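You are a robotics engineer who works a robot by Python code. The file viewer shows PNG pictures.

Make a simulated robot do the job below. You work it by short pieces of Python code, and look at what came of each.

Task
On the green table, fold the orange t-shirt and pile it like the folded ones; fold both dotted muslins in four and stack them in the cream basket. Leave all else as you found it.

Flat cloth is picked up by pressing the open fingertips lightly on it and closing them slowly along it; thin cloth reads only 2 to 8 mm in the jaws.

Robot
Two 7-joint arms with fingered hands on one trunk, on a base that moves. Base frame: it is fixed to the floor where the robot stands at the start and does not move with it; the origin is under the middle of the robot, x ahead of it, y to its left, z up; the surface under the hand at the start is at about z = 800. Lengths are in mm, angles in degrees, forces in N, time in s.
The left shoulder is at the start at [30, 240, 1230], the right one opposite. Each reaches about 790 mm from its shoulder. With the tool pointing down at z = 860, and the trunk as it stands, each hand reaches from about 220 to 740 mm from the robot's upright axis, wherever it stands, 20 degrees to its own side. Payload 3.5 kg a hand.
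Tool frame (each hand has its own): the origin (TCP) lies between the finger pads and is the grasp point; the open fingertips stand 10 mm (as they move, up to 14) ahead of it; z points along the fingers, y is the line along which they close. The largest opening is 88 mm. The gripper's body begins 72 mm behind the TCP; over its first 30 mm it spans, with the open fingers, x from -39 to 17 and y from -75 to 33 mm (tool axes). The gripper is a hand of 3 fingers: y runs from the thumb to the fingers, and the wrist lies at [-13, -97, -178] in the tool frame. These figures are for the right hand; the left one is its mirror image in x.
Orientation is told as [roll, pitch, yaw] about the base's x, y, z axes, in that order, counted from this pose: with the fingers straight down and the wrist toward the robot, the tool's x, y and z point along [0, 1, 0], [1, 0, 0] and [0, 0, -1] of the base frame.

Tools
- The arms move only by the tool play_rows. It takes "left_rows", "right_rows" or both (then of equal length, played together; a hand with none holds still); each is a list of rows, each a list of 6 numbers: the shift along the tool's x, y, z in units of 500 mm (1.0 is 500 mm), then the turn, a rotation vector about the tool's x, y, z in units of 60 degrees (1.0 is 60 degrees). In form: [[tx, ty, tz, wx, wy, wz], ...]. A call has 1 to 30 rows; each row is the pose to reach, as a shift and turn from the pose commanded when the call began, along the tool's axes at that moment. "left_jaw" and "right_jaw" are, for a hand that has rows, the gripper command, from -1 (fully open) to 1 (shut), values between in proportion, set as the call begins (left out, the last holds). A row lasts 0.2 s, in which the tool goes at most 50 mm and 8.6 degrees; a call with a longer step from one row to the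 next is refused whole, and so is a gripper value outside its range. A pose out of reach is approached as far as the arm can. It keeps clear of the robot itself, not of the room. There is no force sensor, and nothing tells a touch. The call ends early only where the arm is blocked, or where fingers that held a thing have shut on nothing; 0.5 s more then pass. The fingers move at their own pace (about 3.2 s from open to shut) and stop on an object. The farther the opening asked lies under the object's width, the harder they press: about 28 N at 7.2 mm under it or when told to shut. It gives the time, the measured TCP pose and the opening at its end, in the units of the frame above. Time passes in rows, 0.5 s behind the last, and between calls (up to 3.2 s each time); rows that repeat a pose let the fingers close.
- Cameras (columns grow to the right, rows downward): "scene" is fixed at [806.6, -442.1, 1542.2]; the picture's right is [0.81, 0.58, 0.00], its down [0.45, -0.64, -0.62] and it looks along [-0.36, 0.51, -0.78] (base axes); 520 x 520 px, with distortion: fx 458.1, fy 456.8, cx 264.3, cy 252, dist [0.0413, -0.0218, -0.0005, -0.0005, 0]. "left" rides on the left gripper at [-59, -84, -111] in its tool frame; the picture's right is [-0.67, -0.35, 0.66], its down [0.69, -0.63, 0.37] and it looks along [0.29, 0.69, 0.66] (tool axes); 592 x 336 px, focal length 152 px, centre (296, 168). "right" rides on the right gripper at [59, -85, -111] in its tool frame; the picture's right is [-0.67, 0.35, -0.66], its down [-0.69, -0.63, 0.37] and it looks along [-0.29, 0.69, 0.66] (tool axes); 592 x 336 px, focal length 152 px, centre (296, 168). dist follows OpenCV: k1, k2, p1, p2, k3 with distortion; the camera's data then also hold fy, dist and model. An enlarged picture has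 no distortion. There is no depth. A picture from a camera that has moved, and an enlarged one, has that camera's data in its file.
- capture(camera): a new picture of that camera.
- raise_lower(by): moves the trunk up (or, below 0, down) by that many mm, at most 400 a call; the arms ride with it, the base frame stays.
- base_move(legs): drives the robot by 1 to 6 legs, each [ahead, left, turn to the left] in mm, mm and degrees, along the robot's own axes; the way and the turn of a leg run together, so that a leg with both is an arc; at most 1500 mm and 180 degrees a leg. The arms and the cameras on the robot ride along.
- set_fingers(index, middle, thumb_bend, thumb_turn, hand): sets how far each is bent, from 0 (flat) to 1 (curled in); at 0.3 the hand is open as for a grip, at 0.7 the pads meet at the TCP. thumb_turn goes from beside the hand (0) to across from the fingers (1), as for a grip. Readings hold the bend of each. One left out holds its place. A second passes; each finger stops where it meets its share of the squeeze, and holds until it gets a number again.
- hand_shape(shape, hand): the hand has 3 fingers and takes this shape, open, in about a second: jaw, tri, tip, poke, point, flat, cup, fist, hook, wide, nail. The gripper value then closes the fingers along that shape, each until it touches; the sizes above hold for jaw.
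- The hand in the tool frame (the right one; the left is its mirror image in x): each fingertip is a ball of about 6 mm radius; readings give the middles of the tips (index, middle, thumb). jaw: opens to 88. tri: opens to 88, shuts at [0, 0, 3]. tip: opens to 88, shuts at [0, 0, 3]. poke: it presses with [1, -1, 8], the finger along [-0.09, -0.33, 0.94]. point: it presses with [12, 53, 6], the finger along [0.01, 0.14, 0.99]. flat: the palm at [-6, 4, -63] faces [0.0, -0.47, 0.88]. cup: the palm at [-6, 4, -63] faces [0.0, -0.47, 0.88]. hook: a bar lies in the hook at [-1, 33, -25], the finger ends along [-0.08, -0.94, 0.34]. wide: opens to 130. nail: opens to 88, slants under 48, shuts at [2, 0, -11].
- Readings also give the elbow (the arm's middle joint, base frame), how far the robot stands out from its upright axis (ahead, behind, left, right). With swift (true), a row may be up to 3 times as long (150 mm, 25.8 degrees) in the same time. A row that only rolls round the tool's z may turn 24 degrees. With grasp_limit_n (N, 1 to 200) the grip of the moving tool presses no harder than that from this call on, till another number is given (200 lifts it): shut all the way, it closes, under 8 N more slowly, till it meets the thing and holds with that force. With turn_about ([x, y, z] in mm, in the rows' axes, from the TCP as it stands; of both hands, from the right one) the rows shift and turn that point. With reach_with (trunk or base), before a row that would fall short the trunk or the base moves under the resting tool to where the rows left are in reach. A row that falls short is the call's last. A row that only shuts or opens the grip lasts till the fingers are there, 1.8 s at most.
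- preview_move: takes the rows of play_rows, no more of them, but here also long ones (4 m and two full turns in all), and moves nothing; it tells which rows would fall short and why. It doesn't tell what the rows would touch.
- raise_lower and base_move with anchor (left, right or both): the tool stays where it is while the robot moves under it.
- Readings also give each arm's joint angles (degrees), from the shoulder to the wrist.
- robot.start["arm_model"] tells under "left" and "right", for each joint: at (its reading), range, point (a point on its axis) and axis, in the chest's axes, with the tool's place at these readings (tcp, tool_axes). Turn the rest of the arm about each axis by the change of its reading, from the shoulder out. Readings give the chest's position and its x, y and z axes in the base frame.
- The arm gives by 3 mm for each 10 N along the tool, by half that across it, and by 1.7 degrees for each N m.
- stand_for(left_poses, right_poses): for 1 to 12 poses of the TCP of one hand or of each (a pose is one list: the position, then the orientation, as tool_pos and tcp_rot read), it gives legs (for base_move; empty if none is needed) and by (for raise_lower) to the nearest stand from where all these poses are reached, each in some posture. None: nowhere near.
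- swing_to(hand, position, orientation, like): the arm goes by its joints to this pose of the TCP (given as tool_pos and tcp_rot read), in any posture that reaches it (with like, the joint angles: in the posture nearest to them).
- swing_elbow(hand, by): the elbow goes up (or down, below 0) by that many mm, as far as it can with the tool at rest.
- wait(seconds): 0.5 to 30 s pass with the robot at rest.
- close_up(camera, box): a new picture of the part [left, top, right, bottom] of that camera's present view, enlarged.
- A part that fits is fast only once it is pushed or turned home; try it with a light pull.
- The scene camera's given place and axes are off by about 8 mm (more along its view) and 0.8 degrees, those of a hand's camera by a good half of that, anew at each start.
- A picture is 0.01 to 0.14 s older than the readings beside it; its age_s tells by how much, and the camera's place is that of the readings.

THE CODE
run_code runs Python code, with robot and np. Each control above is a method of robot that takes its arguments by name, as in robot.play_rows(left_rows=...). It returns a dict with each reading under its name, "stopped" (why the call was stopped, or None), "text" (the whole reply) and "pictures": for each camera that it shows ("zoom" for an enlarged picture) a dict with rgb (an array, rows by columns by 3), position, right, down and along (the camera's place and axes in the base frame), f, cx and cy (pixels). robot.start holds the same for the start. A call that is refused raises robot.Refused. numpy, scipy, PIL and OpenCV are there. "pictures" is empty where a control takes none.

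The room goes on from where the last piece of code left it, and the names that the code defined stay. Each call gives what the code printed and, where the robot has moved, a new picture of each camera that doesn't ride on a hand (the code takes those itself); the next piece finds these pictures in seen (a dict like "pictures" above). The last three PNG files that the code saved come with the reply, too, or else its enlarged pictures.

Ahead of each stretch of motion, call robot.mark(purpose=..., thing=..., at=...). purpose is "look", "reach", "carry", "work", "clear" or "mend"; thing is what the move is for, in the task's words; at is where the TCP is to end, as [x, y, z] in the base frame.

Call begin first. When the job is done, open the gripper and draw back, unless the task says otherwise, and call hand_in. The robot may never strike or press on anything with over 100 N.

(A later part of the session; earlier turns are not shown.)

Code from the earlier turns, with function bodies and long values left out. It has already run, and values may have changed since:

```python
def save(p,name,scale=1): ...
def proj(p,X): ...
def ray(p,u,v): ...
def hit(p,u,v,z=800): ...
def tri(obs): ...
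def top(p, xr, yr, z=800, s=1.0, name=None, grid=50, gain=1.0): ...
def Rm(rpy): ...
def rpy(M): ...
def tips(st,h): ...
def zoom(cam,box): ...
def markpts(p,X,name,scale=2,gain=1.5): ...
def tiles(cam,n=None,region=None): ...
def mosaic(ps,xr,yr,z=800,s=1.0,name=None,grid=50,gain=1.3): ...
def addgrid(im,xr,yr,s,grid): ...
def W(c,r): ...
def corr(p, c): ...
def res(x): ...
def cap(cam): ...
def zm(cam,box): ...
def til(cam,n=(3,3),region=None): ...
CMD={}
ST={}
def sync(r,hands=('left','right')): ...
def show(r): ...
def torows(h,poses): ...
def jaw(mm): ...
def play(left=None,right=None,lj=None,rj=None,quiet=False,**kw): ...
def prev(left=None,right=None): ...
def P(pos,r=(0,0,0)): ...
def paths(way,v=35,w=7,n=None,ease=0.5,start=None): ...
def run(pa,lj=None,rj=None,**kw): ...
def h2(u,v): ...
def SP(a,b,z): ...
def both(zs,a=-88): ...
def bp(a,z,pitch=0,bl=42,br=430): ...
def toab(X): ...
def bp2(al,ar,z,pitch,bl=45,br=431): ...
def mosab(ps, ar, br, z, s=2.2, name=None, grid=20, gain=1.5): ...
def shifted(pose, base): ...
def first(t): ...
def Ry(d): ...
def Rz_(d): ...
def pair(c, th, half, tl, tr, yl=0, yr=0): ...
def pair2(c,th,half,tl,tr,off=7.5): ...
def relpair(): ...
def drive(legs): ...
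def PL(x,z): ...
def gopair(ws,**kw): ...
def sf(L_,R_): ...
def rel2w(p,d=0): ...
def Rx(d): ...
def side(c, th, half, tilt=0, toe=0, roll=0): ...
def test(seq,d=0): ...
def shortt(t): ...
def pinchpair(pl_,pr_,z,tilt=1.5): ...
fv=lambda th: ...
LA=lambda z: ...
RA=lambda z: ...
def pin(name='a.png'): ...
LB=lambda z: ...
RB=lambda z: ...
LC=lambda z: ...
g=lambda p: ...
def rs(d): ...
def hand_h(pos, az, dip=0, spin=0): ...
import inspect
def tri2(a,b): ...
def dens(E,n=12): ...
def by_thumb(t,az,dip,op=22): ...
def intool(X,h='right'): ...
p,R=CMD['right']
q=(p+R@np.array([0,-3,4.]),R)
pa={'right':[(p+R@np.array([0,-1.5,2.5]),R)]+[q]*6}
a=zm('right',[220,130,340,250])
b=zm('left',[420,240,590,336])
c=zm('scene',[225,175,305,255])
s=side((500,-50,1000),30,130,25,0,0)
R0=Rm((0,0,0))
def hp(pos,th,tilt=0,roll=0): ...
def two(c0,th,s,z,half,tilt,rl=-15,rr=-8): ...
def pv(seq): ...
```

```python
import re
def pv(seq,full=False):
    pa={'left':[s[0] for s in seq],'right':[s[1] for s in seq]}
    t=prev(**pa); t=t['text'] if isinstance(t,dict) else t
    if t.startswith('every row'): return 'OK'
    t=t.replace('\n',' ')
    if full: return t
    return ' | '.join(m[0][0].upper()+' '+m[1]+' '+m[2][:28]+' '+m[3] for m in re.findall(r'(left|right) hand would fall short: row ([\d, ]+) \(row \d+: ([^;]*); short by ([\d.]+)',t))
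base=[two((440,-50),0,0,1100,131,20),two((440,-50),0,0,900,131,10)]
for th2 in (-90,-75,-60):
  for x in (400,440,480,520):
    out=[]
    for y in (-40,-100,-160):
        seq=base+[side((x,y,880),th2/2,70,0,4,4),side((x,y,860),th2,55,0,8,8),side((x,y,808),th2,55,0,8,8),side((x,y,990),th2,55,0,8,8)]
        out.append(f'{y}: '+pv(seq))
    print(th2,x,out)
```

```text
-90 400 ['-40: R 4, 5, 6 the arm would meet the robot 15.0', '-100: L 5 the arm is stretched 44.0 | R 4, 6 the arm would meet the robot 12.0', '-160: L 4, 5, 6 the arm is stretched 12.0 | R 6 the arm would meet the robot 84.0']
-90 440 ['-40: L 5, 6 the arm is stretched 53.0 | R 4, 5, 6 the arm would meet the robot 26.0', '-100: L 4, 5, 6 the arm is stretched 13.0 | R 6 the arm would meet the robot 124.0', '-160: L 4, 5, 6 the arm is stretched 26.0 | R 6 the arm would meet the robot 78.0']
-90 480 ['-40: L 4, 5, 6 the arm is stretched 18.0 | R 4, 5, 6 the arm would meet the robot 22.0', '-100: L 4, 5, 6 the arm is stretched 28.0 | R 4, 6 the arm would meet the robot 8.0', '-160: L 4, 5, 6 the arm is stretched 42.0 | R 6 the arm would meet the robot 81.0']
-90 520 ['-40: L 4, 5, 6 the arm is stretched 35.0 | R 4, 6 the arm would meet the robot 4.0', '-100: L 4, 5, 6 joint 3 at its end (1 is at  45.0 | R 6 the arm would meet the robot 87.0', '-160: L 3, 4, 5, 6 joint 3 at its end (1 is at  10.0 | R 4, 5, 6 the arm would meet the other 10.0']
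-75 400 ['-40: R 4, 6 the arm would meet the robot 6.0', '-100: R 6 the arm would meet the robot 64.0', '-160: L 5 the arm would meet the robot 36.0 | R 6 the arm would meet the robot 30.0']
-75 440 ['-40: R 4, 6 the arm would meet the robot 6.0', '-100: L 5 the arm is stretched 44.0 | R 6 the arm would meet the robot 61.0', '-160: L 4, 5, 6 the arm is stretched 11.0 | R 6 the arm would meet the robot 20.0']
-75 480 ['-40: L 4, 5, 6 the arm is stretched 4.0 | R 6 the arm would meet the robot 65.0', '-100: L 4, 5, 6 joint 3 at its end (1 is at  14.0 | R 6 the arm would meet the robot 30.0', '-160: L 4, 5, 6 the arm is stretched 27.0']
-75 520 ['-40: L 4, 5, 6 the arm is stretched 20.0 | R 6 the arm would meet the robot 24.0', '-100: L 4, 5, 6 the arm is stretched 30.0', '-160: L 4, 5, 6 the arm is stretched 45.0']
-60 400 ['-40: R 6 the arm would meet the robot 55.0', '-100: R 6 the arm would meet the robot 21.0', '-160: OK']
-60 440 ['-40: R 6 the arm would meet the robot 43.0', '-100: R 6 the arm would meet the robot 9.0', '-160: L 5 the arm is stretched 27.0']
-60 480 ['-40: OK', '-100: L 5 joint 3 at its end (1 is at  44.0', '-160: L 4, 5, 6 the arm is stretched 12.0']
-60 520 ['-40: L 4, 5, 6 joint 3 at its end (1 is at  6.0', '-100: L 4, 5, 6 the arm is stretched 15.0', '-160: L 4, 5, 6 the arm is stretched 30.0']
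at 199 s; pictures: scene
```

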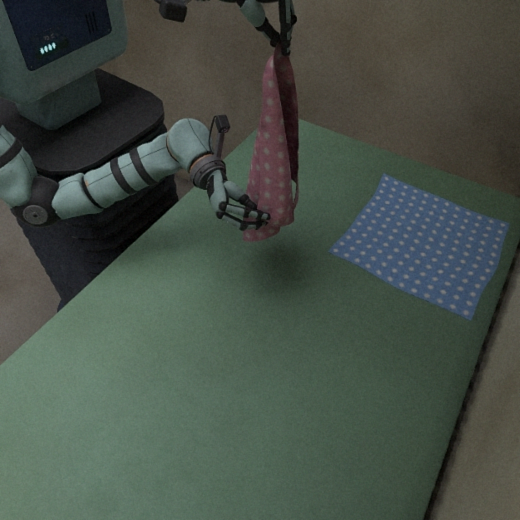

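```python
def up(seq,d,dx=0,dy=0): return [tuple((p+np.array([dx,dy,d]),R) for p,R in s) for s in seq]
print(ST['stands out'],ST['trunk travel left (down, up)'],ST['chest position'])
for d in (90,130):
 for th2 in (-90,-75,90,75):
  for x in (380,420,460):
    out=[]
    for y in (-30,-90,-150):
        yy=y if th2<0 else 60-y
        seq=base+up([side((x,yy,880),th2/2,70,0,4,4),side((x,yy,860),th2,55,0,8,8),side((x,yy,808),th2,55,0,8,8),side((x,yy,880),th2*.8,55,5,8,8),side((x+50,yy,960),th2/3,55,10,8,8)],d)
        out.append(f'{yy}: '+pv(seq))
    print(d,th2,x,out)
```

```text
[540.0, 230.0, 300.0, 300.0] [-307.0, 147.0] [-28.3, 29.9, 1231.3]
90 -90 380 ['-30: R 3, 4, 5, 6, 7 the arm would meet the robot 14.0', '-90: R 4, 5, 6, 7 the arm would meet the robot 42.0', '-150: R 4, 5 the arm would meet the robot 21.0']
90 -90 420 ['-30: R 3, 4, 5, 6, 7 the arm would meet the robot 12.0', '-90: R 4, 5, 6, 7 the arm would meet the robot 40.0', '-150: L 4, 5, 6 the arm is stretched 6.0 | R 4, 5 the arm would meet the robot 18.0']
90 -90 460 ['-30: L 5, 6, 7 the arm is stretched 27.0 | R 4, 5, 6, 7 the arm would meet the robot 54.0', '-90: L 4, 5, 6 the arm is stretched 8.0 | R 4, 5, 6 the arm would meet the robot 31.0', '-150: L 4, 5, 6 the arm is stretched 20.0 | R 4, 5 the arm would meet the robot 13.0']
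90 -75 380 ['-30: R 4, 5, 6, 7 the arm would meet the robot 46.0', '-90: R 4, 5 the arm would meet the robot 16.0', '-150: OK']
90 -75 420 ['-30: R 4, 5, 6 the arm would meet the robot 41.0', '-90: R 4, 5 the arm would meet the robot 14.0', '-150: OK']
90 -75 460 ['-30: R 4, 5, 6 the arm would meet the robot 27.0', '-90: R 4 the arm would meet the robot 8.0', '-150: L 4, 5 the arm is stretched 5.0']
90 90 380 ['90: L 3, 4, 5, 6, 7 joint 6, 7 at its end (1 is  39.0', '150: L 3, 4, 5, 6, 7 joint 6, 7 at its end (1 is  34.0', '210: L 3, 4, 5, 6, 7 joint 4, 7 at its end (1 is  14.0']
90 90 420 ['90: L 3, 4, 5, 6, 7 joint 6, 7 at its end (1 is  23.0', '150: L 3, 4, 5, 6, 7 joint 7 at its end (1 is at  19.0', '210: L 4, 5, 6, 7 joint 7 at its end (1 is at  52.0 | R 4, 5 the arm is stretched 5.0']
90 90 460 ['90: L 3, 4, 5, 6, 7 joint 7 at its end (1 is at  12.0 | R 5 the arm is stretched 18.0', '150: L 4, 5, 6, 7 joint 7 at its end (1 is at  53.0 | R 4, 5, 6 the arm is stretched 7.0', '210: L 4, 5, 6, 7 joint 7 at its end (1 is at  45.0 | R 4, 5, 6 the arm is stretched 19.0']
90 75 380 ['90: L 3, 4, 5, 6, 7 joint 6, 7 at its end (1 is  24.0', '150: L 3, 4, 5, 6, 7 joint 6, 7 at its end (1 is  10.0', '210: L 4, 5, 6, 7 joint 4, 7 at its end (1 is  40.0']
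90 75 420 ['90: L 3, 4, 5, 6, 7 joint 7 at its end (1 is at  13.0', '150: L 4, 5, 6, 7 joint 7 at its end (1 is at  46.0', '210: L 4, 5, 6, 7 joint 7 at its end (1 is at  33.0']
90 75 460 ['90: L 4, 5, 6, 7 joint 7 at its end (1 is at  43.0', '150: L 4, 5, 6, 7 joint 7 at its end (1 is at  37.0', '210: L 4, 5, 6 joint 7 at its end (1 is at  27.0 | R 4, 5 the arm is stretched 5.0']
130 -90 380 ['-30: R 3, 4, 5, 6, 7 the arm would meet the robot 37.0', '-90: R 3, 4, 5, 6, 7 the arm would meet the robot 18.0', '-150: R 3, 4, 5, 6, 7 the arm would meet the robot 5.0']
130 -90 420 ['-30: R 3, 4, 5, 6, 7 the arm would meet the robot 27.0', '-90: R 3, 4, 5, 6, 7 the arm would meet the robot 10.0', '-150: L 4, 5 the arm is stretched 3.0 | R 4, 5, 6, 7 the arm would meet the robot 46.0']
130 -90 460 ['-30: R 3, 4, 5, 6, 7 the arm would meet the robot 14.0', '-90: L 4, 5 the arm is stretched 5.0 | R 4, 5, 6, 7 the arm would meet the robot 47.0', '-150: L 4, 5, 6 the arm is stretched 17.0 | R 4, 5, 6 the arm would meet the robot 27.0']
130 -75 380 ['-30: R 3, 4, 5, 6, 7 the arm would meet the robot 26.0', '-90: R 3, 4, 5, 6, 7 the arm would meet the robot 10.0', '-150: R 3, 4, 5 joint 4, 6 at its end (1 is  6.0']
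130 -75 420 ['-30: R 3, 4, 5, 6, 7 the arm would meet the robot 17.0', '-90: R 4, 5, 6, 7 the arm would meet the robot 45.0', '-150: R 4, 5 the arm would meet the robot 19.0']
130 -75 460 ['-30: R 4, 5, 6 the arm would meet the robot 42.0', '-90: R 4, 5 the arm would meet the robot 23.0', '-150: L 5 the arm is stretched 49.0 | R 4 the arm would meet the robot 5.0']
130 90 380 ['90: L 3, 4, 5, 6, 7 joint 6, 7 at its end (1 is  56.0', '150: L 3, 4, 5, 6, 7 joint 6, 7 at its end (1 is  54.0', '210: L 3, 4, 5, 6, 7 joint 4, 7 at its end (1 is  33.0']
130 90 420 ['90: L 3, 4, 5, 6, 7 joint 7 at its end (1 is at  40.0', '150: L 3, 4, 5, 6, 7 joint 7 at its end (1 is at  34.0', '210: L 4, 5, 6, 7 joint 7 at its end (1 is at  52.0 | R 5 the arm is stretched 49.0']
130 90 460 ['90: L 3, 4, 5, 6, 7 joint 7 at its end (1 is at  25.0', '150: L 4, 5, 6, 7 joint 7 at its end (1 is at  53.0 | R 4, 5 the arm is stretched 5.0', '210: L 4, 5, 6, 7 joint 7 at its end (1 is at  45.0 | R 4, 5, 6 the arm is stretched 16.0']
130 75 380 ['90: L 3, 4, 5, 6, 7 joint 7 at its end (1 is at  42.0', '150: L 3, 4, 5, 6, 7 joint 7 at its end (1 is at  28.0', '210: L 3, 4, 5, 6, 7 joint 4, 7 at its end (1 is  21.0']
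130 75 420 ['90: L 3, 4, 5, 6, 7 joint 7 at its end (1 is at  20.0', '150: L 4, 5, 6, 7 joint 7 at its end (1 is at  45.0', '210: L 4, 5, 6, 7 joint 7 at its end (1 is at  35.0']
130 75 460 ['90: L 4, 5, 6, 7 joint 7 at its end (1 is at  41.0', '150: L 4, 5, 6, 7 joint 7 at its end (1 is at  37.0', '210: L 4, 5, 6, 7 joint 7 at its end (1 is at  28.0 | R 5 the arm is stretched 49.0']
at 199 s; pictures: scene
```

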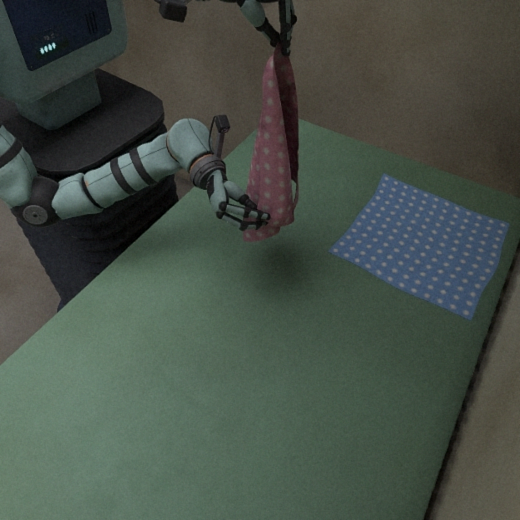

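```python
for th in (20,28,35):
  for x in (430,460,490):
    out=[]
    for y in (-70,-110,-150):
        c0=(x,y)
        seq=[two((470,-40),5,0,1110,128,15),two(c0,th,0,1085,131,0),two(c0,th,100,985,131,10),two(c0,th,190,905,131,20),two(c0,th,100,880,131,20),two(c0,th,15,820,131,25)]
        out.append(f'{y}: '+pv(seq))
    print(th,x,out)
```

```text
20 430 ['-70: OK', '-110: OK', '-150: OK']
20 460 ['-70: OK', '-110: OK', '-150: OK']
20 490 ['-70: OK', '-110: OK', '-150: OK']
28 430 ['-70: L 2, 3 joint 7 at its end (1 is at  25.0', '-110: L 2, 3 joint 7 at its end (1 is at  34.0', '-150: L 3, 4, 5, 6 the arm would meet the robot 128.0']
28 460 ['-70: OK', '-110: L 3, 4, 5, 6 the arm would meet the robot 112.0', '-150: L 3, 4, 5, 6 the arm would meet the robot 87.0']
28 490 ['-70: OK', '-110: OK', '-150: OK']
35 430 ['-70: L 2, 3, 4 joint 7 at its end (1 is at  52.0', '-110: L 2, 3, 4 joint 7 at its end (1 is at  65.0', '-150: L 2, 3, 4, 5, 6 joint 7 at its end (1 is at  80.0']
35 460 ['-70: L 2, 3 joint 7 at its end (1 is at  32.0', '-110: L 2, 3, 4 joint 7 at its end (1 is at  45.0', '-150: L 3, 4, 5, 6 the arm would meet the robot 141.0']
35 490 ['-70: L 3, 4, 5, 6 the arm would meet the robot 113.0 | R 4 the arm is stretched 9.0', '-110: L 3, 4, 5, 6 the arm would meet the robot 99.0 | R 4 the arm is stretched 5.0', '-150: L 3, 4, 5, 6 the arm would meet the robot 86.0 | R 4 the arm is stretched 5.0']
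at 199 s; pictures: scene
```

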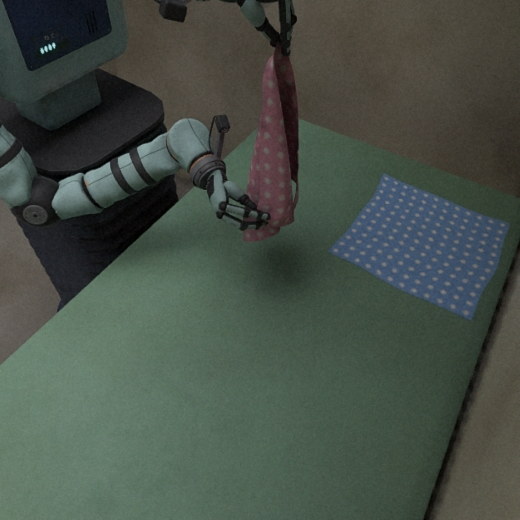

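```python
from scipy.spatial.transform import Rotation as Rot, Slerp
def sl(Ra,Rb,t): return Slerp([0,1],Rot.from_matrix([Ra,Rb]))([t]).as_matrix()[0]
def two(c0,th,s,z,half,tilt,rl=-15,rr=-8,toel=10,toer=0):
    u=np.array([np.cos(np.radians(th)),np.sin(np.radians(th)),0]); n=np.array([-u[1],u[0],0])
    c=np.array([c0[0],c0[1],0.])+s*u+[0,0,z]
    return (hp(c+half*n,th-toel,tilt,rl),hp(c-half*n,th+toer,tilt,rr))
TH=22; C0=(415,-125)
fin=two(C0,TH,0,1118,130,5)
print(fin[0][0],fin[1][0])
RL0,RR0=CMD['left'][1],CMD['right'][1]
Lp=[(475,65,1241),(450,45,1220),(410,20,1165)]
Rp=[(505,-70,1030),(490,-170,1092),(475,-225,1118)]
fr=[0.3,0.62,0.87]; fl=[0.15,0.45,0.8]
seq=[((np.array(l,float),sl(RL0,fin[0][1],a_)),(np.array(r_,float),sl(RR0,fin[1][1],b_))) for l,r_,a_,b_ in zip(Lp,Rp,fl,fr)]+[fin]
pa=paths({'left':[s[0] for s in seq],'right':[s[1] for s in seq]},v=22,w=6)
print(len(pa['left']),[int(np.linalg.norm(l[0]-r_[0])) for l,r_ in zip(pa['left'],pa['right'])])
t=prev(**pa); print(str(t)[:200])
rest=[two(C0,TH,0,1085,131,5),two(C0,TH,100,985,131,10),two(C0,TH,190,905,131,20),two(C0,TH,100,880,131,20),two(C0,TH,15,820,131,25)]
print(pv(seq+rest))
```

```text
[ 366.3    -4.47 1118.  ] [ 463.7  -245.53 1118.  ]
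24 [256, 256, 255, 255, 254, 253, 252, 252, 251, 250, 249, 250, 251, 253, 254, 255, 255, 256, 257, 258, 258, 259, 259, 260]
every row is in reach
left fingertips at the last pose, as now bent (base frame): [[371.0, -9.0, 1116.0], [363.0, 6.0, 1112.0], [367.0, -2.0, 1115.0]]
right fingertips at the last pose, as now bent (b
OK
at 199 s; pictures: scene
```

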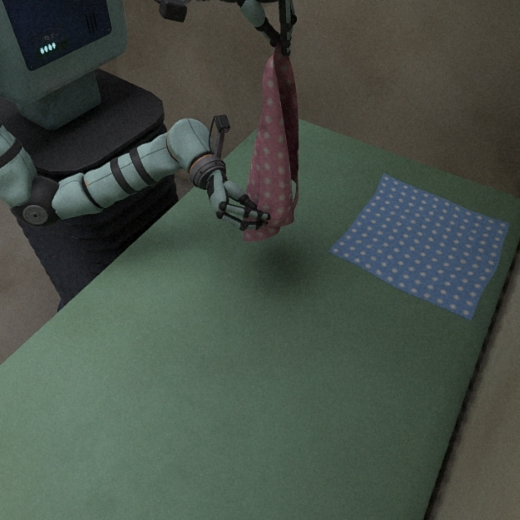

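```python
r=run(pa)
print(ST['right_fingertips'],ST['left_fingertips'])
c=zm('scene',[100,60,340,330]); save(c,'c.png',2)
a=cap('right'); save(a,'a.png',2)
b=cap('left'); save(b,'b.png',2)
```

```text
t 205.1 stopped: None base [-18.3, 29.8, 0.6]
  left [366.3, -2.8, 1118.5] [-14.9, -5.0, 11.9] open 0.0 err [-0.    1.67  0.5 ]
  right [464.0, -244.0, 1117.9] [-8.0, -5.2, 21.9] open 0.0 err [ 0.3   1.53 -0.1 ]
[[6.7, 3.3, 3.5], [-11.5, 2.9, 4.4], [-2.2, 0.5, 1.7]] [[-5.9, 3.1, 3.7], [10.6, -2.0, 2.2], [2.1, 0.1, 2.9]]
at 206 s; pictures: scene, c.png, a.png, b.png
```

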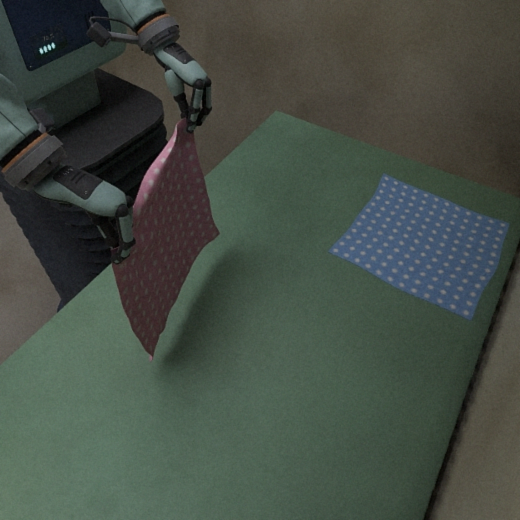

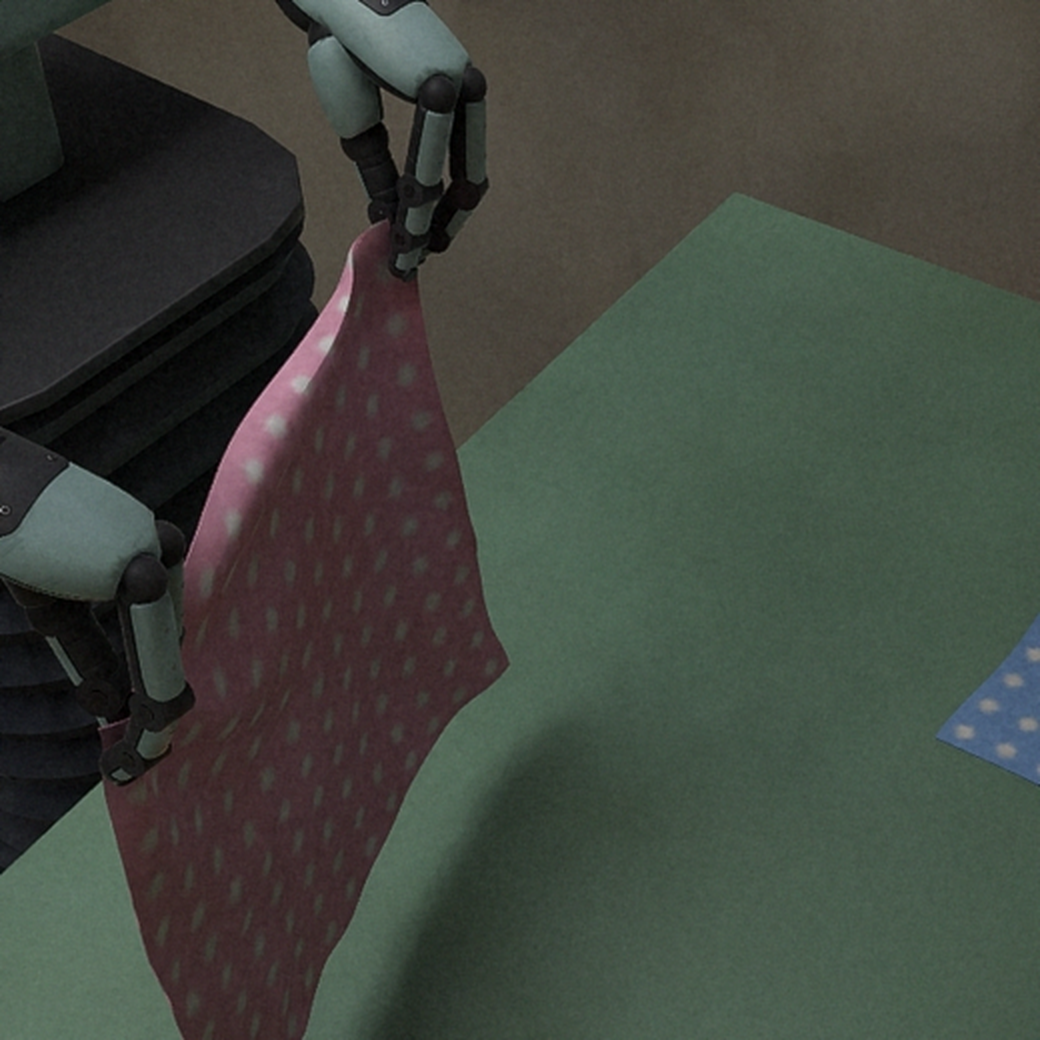

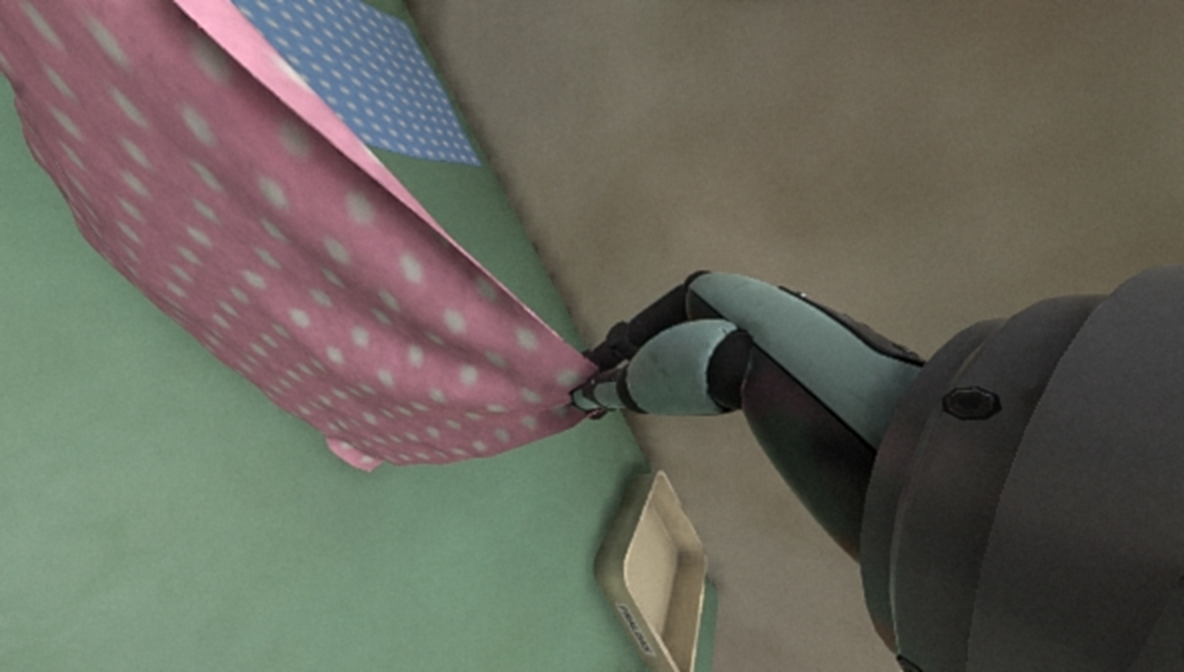

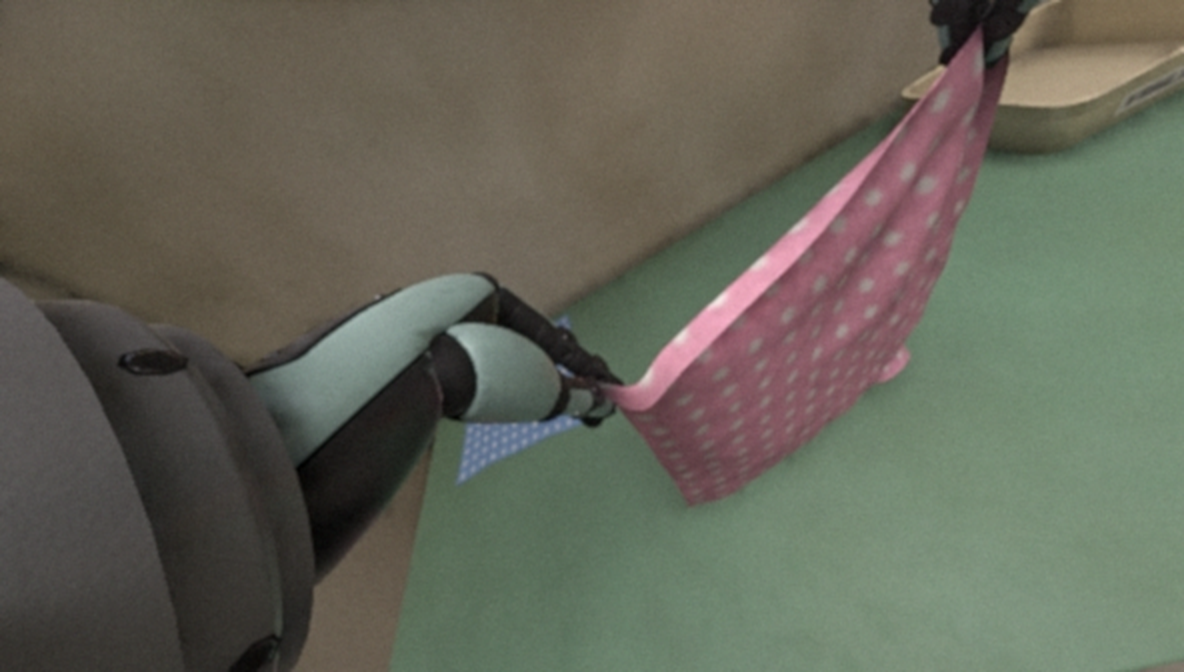

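```python
s=cap('scene')
s1=zm('scene',[100,290,200,390]); save(s1,'a.png',2)
b1=zm('left',[290,0,540,260]); save(b1,'b.png',2)
s2=zm('scene',[150,95,230,175]); save(s2,'c.png',2)
print('BL',tri([(c,*h2(510,663)),(b,*h2(690,505))]))
print('BR',tri([(s,153,359),(a,*h2(372,470))]))
```

```text
BL (array([380.99,  21.38, 859.28]), [np.float64(0.5573080280075411), np.float64(0.5573080280075797)])
BR (array([ 461.92, -252.34,  839.54]), [np.float64(2.9127527184468334), np.float64(2.9127527184468502)])
at 206 s; pictures: a.png, b.png, c.png
```

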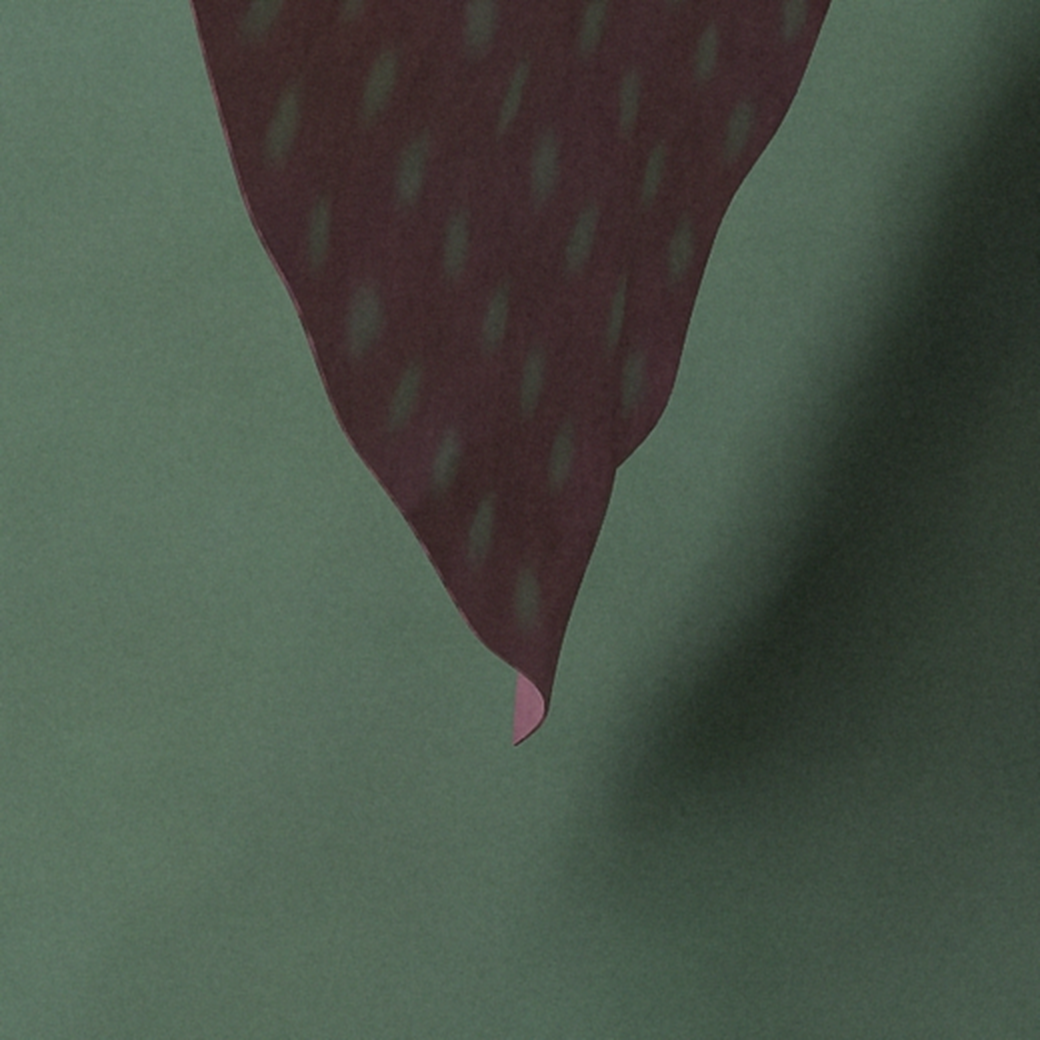

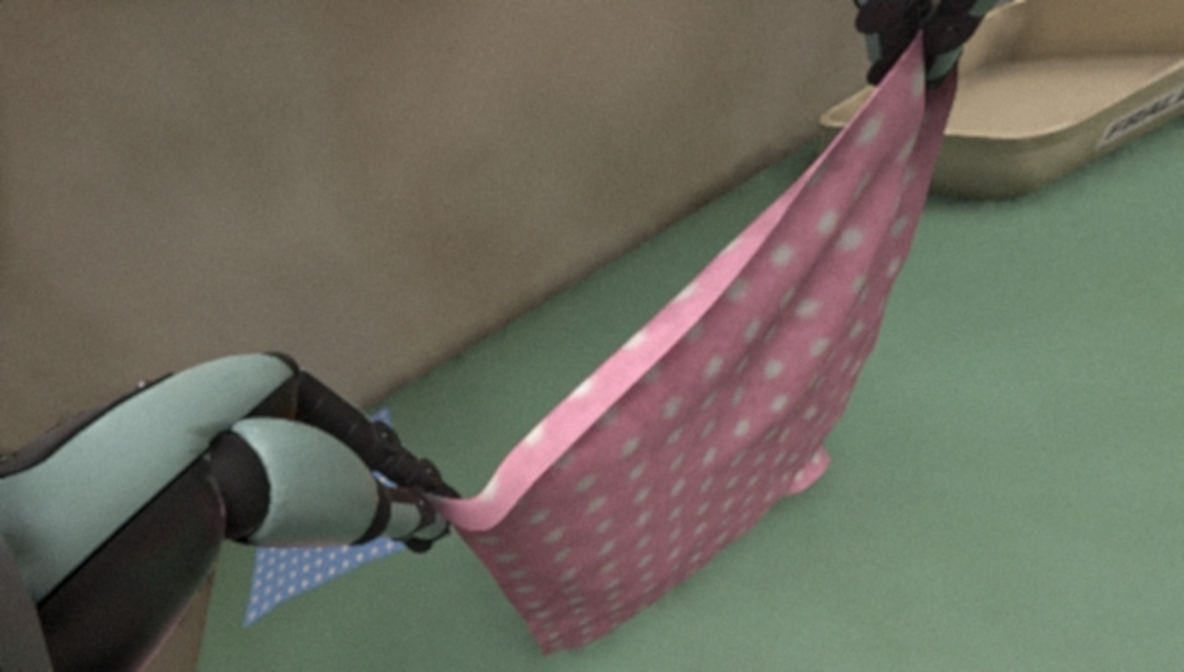

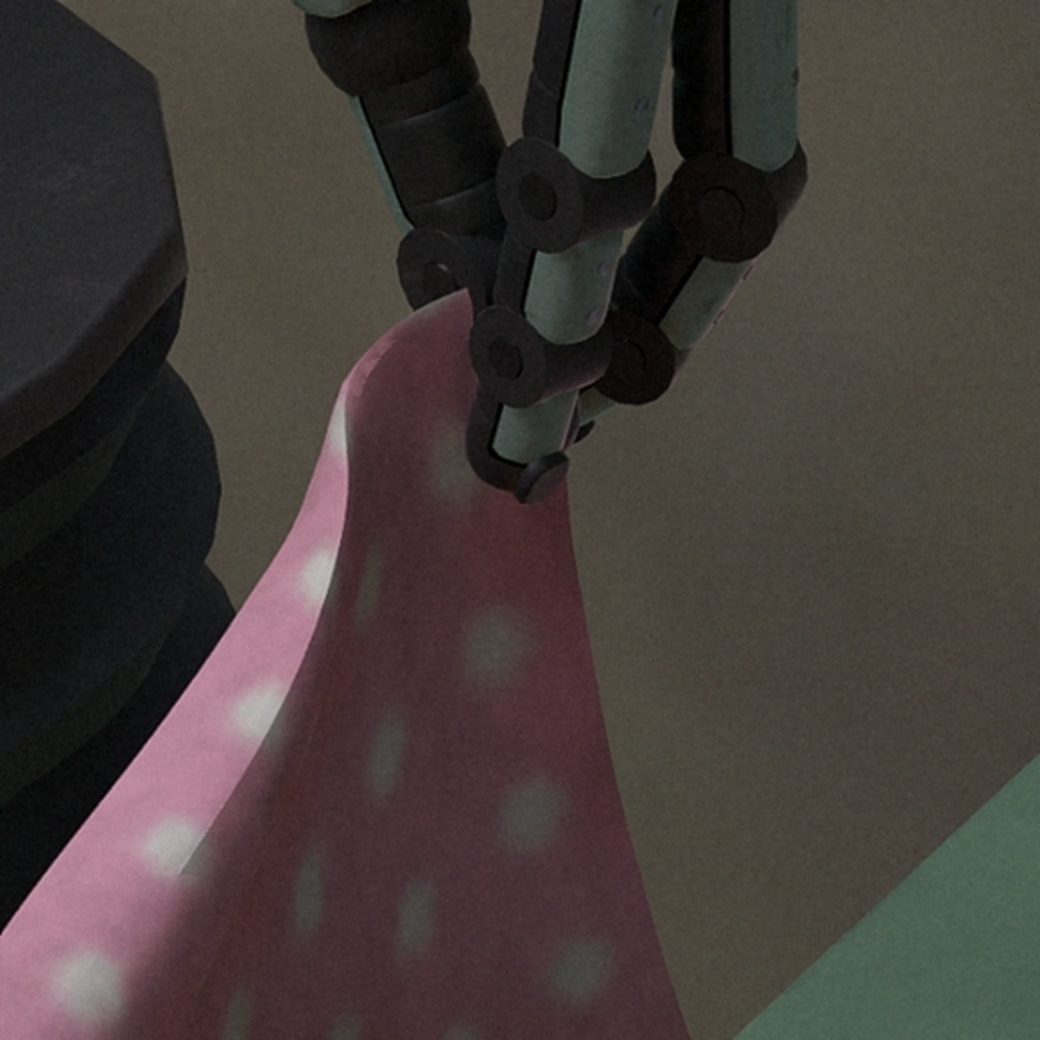

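```python
b2=zm('left',[285,160,385,260]); save(b2,'a.png',2)
a2=zm('right',[200,130,320,240]); save(a2,'b.png',2)
s3=zm('scene',[95,215,175,295]); save(s3,'c.png',2)
for sc,l in [((338,440),(490,490)),((316,575),(535,435)),((258,713),(583,388)),((175,850),(637,340)),((88,985),(688,292))]:
    print(tri([(s2,*h2(*sc)),(b1,*h2(*l))]))
for sc,l in [((316,575),(490,490)),((258,713),(535,435)),((175,850),(583,388)),((88,985),(637,340))]:
    print('alt',tri([(s2,*h2(*sc)),(b1,*h2(*l))]))
```

```text
(array([ 360.81,  -27.22, 1124.61]), [np.float64(0.260346115402021), np.float64(0.26034611540212726)])
(array([ 375.41,  -47.72, 1123.67]), [np.float64(0.8148802998537223), np.float64(0.8148802998536877)])
(array([ 386.55,  -69.71, 1122.87]), [np.float64(0.9298651407820162), np.float64(0.9298651407819778)])
(array([ 396.03,  -93.57, 1123.4 ]), [np.float64(1.3318131977155439), np.float64(1.3318131977154182)])
(array([ 405.26, -116.65, 1124.69]), [np.float64(1.5029793441142714), np.float64(1.5029793441144301)])
alt (array([ 364.84,  -30.71, 1113.78]), [np.float64(5.687068105706279), np.float64(5.687068105706204)])
alt (array([ 378.52,  -53.94, 1114.24]), [np.float64(6.361899243530253), np.float64(6.361899243530191)])
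alt (array([ 389.17,  -77.76, 1114.45]), [np.float64(6.833455408442265), np.float64(6.833455408442364)])
alt (array([ 399.32, -102.66, 1115.57]), [np.float64(5.903204706886323), np.float64(5.903204706886273)])
at 206 s; pictures: a.png, b.png, c.png
```

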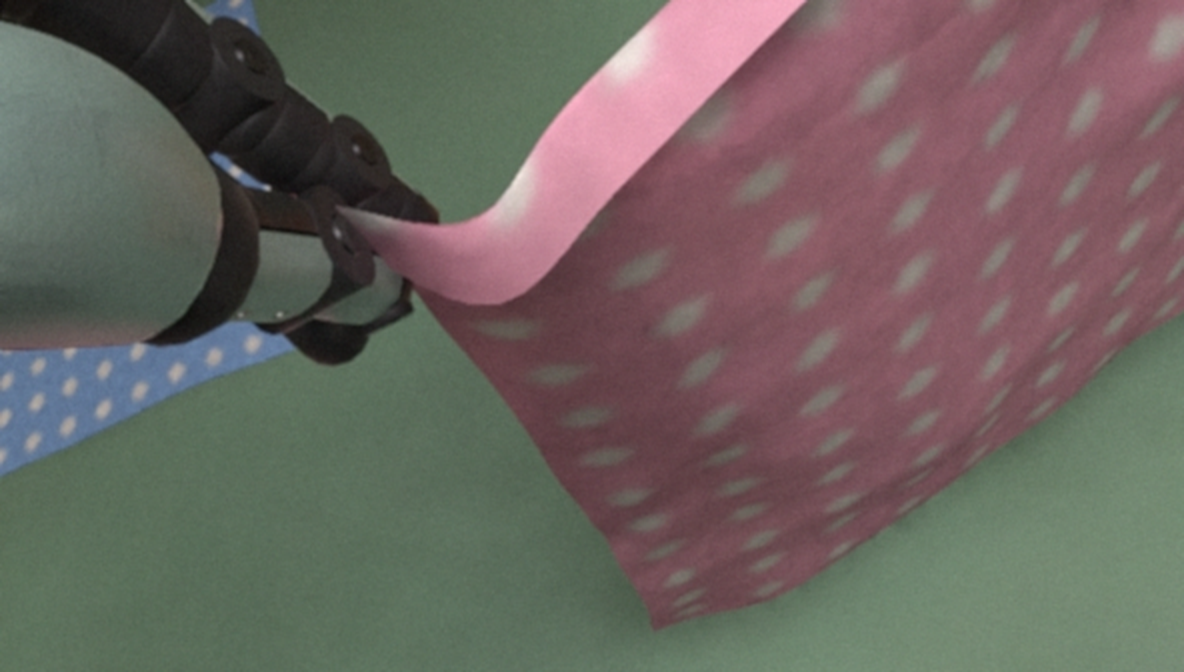

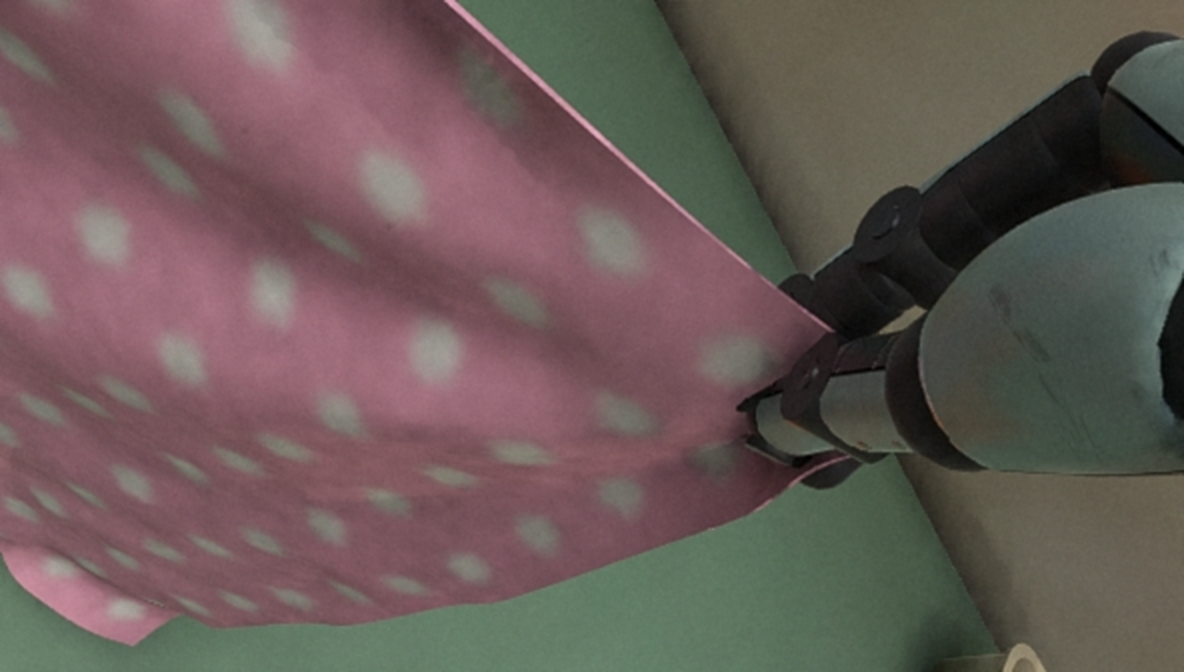

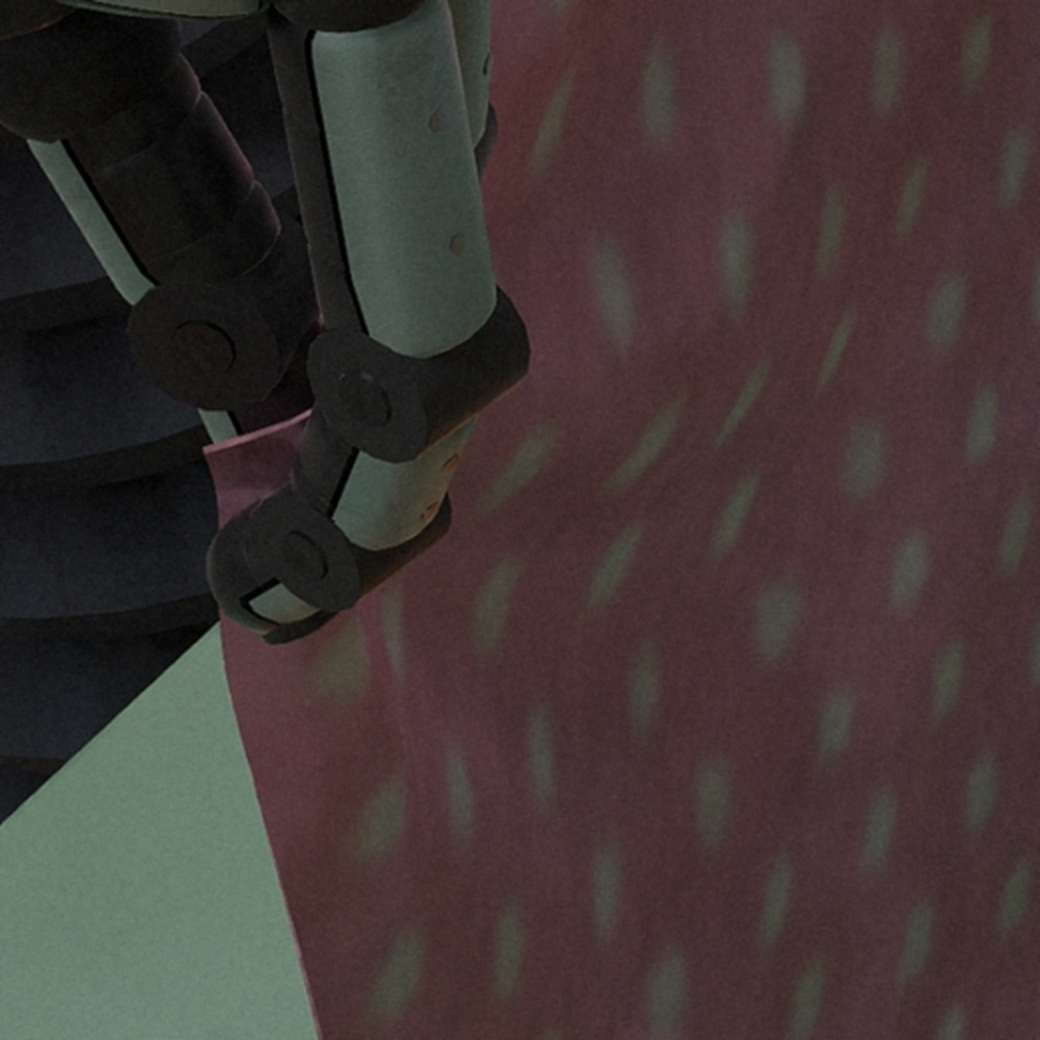

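```python
def twoz(s,z,tilt,dl=-10,half=131,ds=0):
    L_,R_=two(C0,TH,s,z,half,tilt)
    return ((L_[0]+np.array([0,0,dl]),L_[1]),R_)
seq=[twoz(4,1086,5),twoz(50,1060,6),twoz(105,1005,10),twoz(195,908,18)]
pa=paths({'left':[s[0] for s in seq],'right':[s[1] for s in seq]},v=24,w=6)
print(len(pa['left']),str(prev(**pa))[:60])
robot.mark(purpose='work',thing='pink dotted muslin',at=[round(float(v)) for v in seq[-1][1][0]])
r=run(pa)
a=cap('right'); save(a,'a.png',2)
b=cap('left'); save(b,'b.png',2)
c=zm('scene',[110,190,350,430]); save(c,'c.png',2)
```

```text
15 every row is in reach
left fingertips at the last pose, as n
t 209.7 stopped: None base [-18.3, 29.8, 0.6]
  left [547.2, 70.5, 898.4] [-15.2, -17.8, 12.0] open 0.0 err [0.47 0.99 0.4 ]
  right [645.1, -172.2, 908.1] [-8.1, -18.1, 22.1] open 0.0 err [0.23 1.21 0.1 ]
at 210 s; pictures: scene, a.png, b.png, c.png
```

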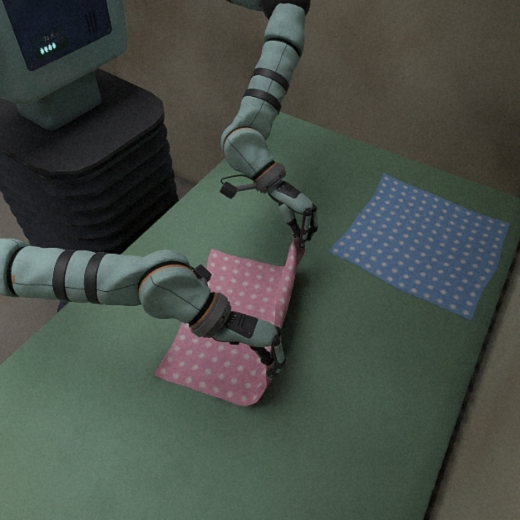

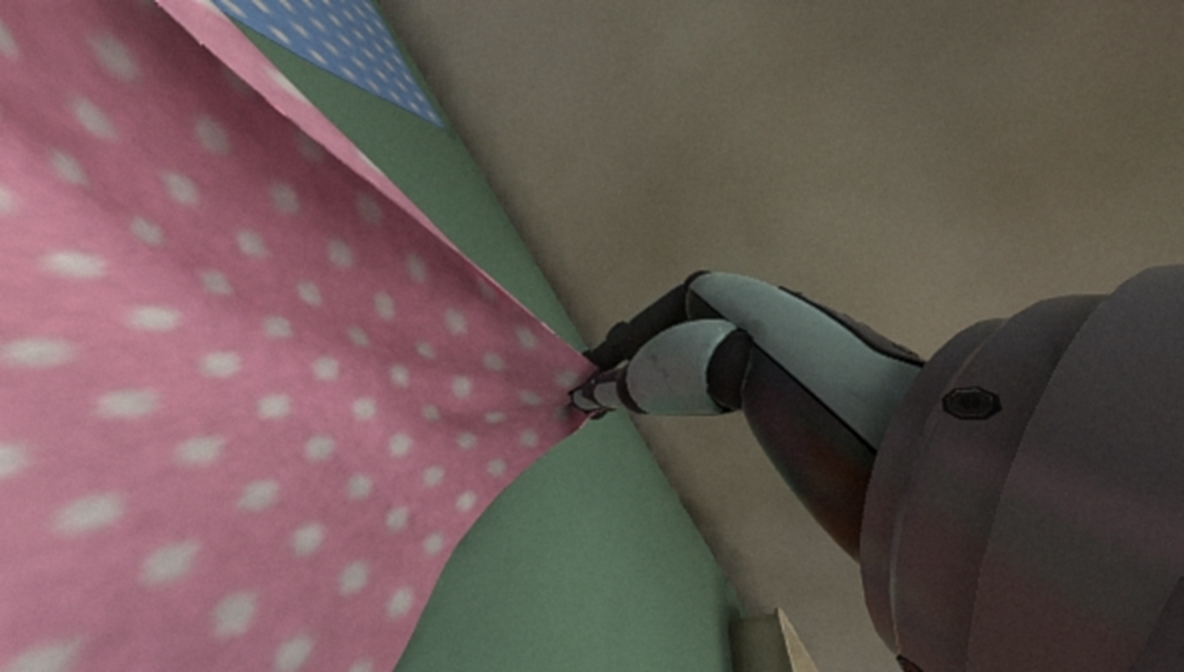

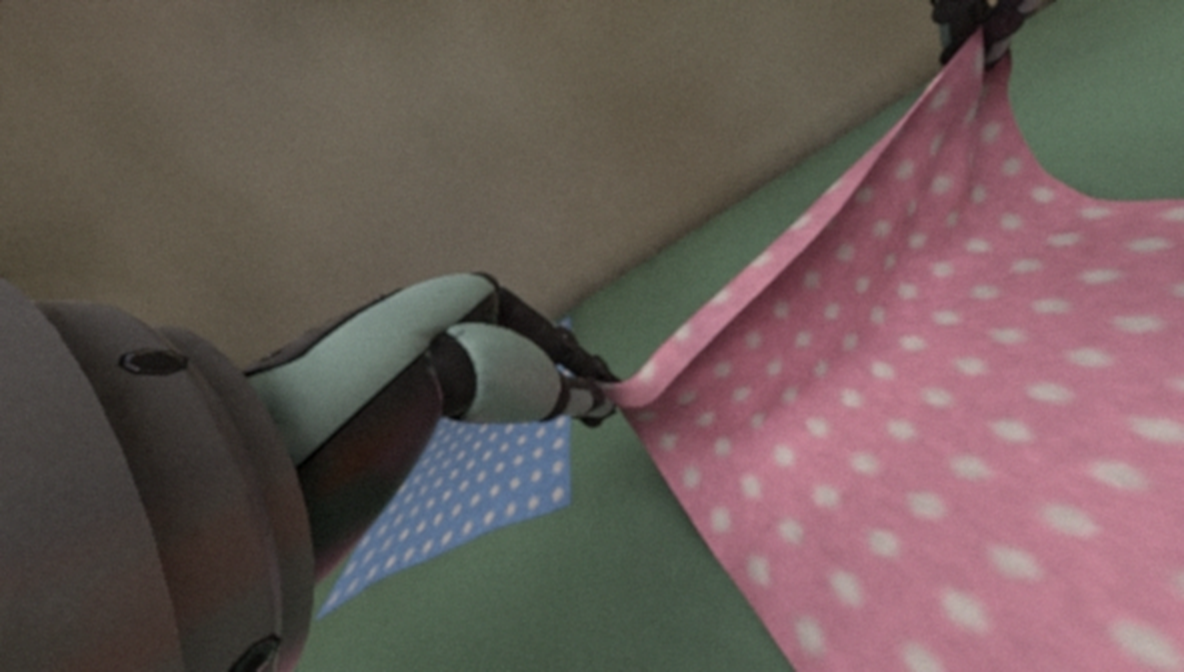

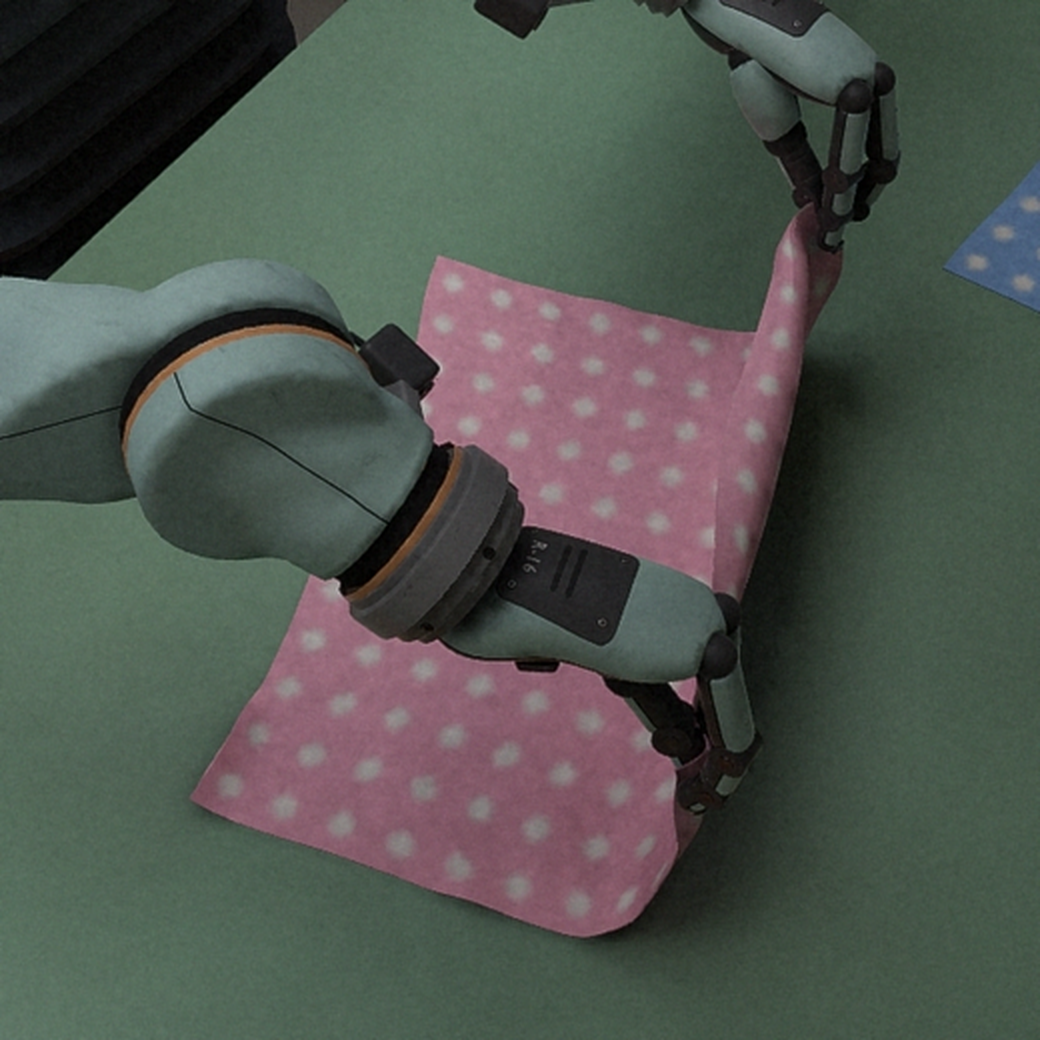

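```python
u=np.array([np.cos(np.radians(TH)),np.sin(np.radians(TH)),0]); n=np.array([-u[1],u[0],0]); c0=np.array([*C0,0.])
def sn(X): return np.round([(np.array(X)-c0)@u,(np.array(X)-c0)@n,X[2]],1)
for nm,px in [('BL',(440,255)),('BR',(191,798)),('dL0',(452,283)),('dL5',(701,345)),('dR0',(231,786)),('dR6',(578,903)),('edgeL',(700,324)),('edgeR',(550,932)),('near',(310,577))]:
    X=hit(c,*h2(*px),803); print(nm,np.round(X),sn(X))
print(sn(ST['left_tool_pos']),sn(ST['right_tool_pos']))
b2=zm('left',[285,165,400,336]); save(b2,'a.png',2)
a2=zm('right',[170,150,320,336]); save(a2,'b.png',2)
s3=zm('scene',[270,220,330,280]); save(s3,'c.png',2)
```

```text
BL [365.  16. 803.] [  6.6 149.7 803. ]
BR [ 466. -259.  803.] [  -2.9 -143.7  803. ]
dL0 [381.   6. 803.] [ 17.6 134.2 803. ]
dL5 [500.  46. 803.] [142.5 126.9 803. ]
dR0 [ 475. -246.  803.] [  10.6 -135.1  803. ]
dR6 [ 616. -204.  803.] [ 157.2 -148.2  803. ]
edgeL [492.  56. 803.] [139.2 139.1 803. ]
edgeR [ 614. -219.  803.] [ 149.8 -161.7  803. ]
near [ 436. -156.  803.] [  7.8 -36.8 803. ]
[195.8 131.7 898.4] [ 195.7 -130.   908.1]
at 210 s; pictures: a.png, b.png, c.png
```

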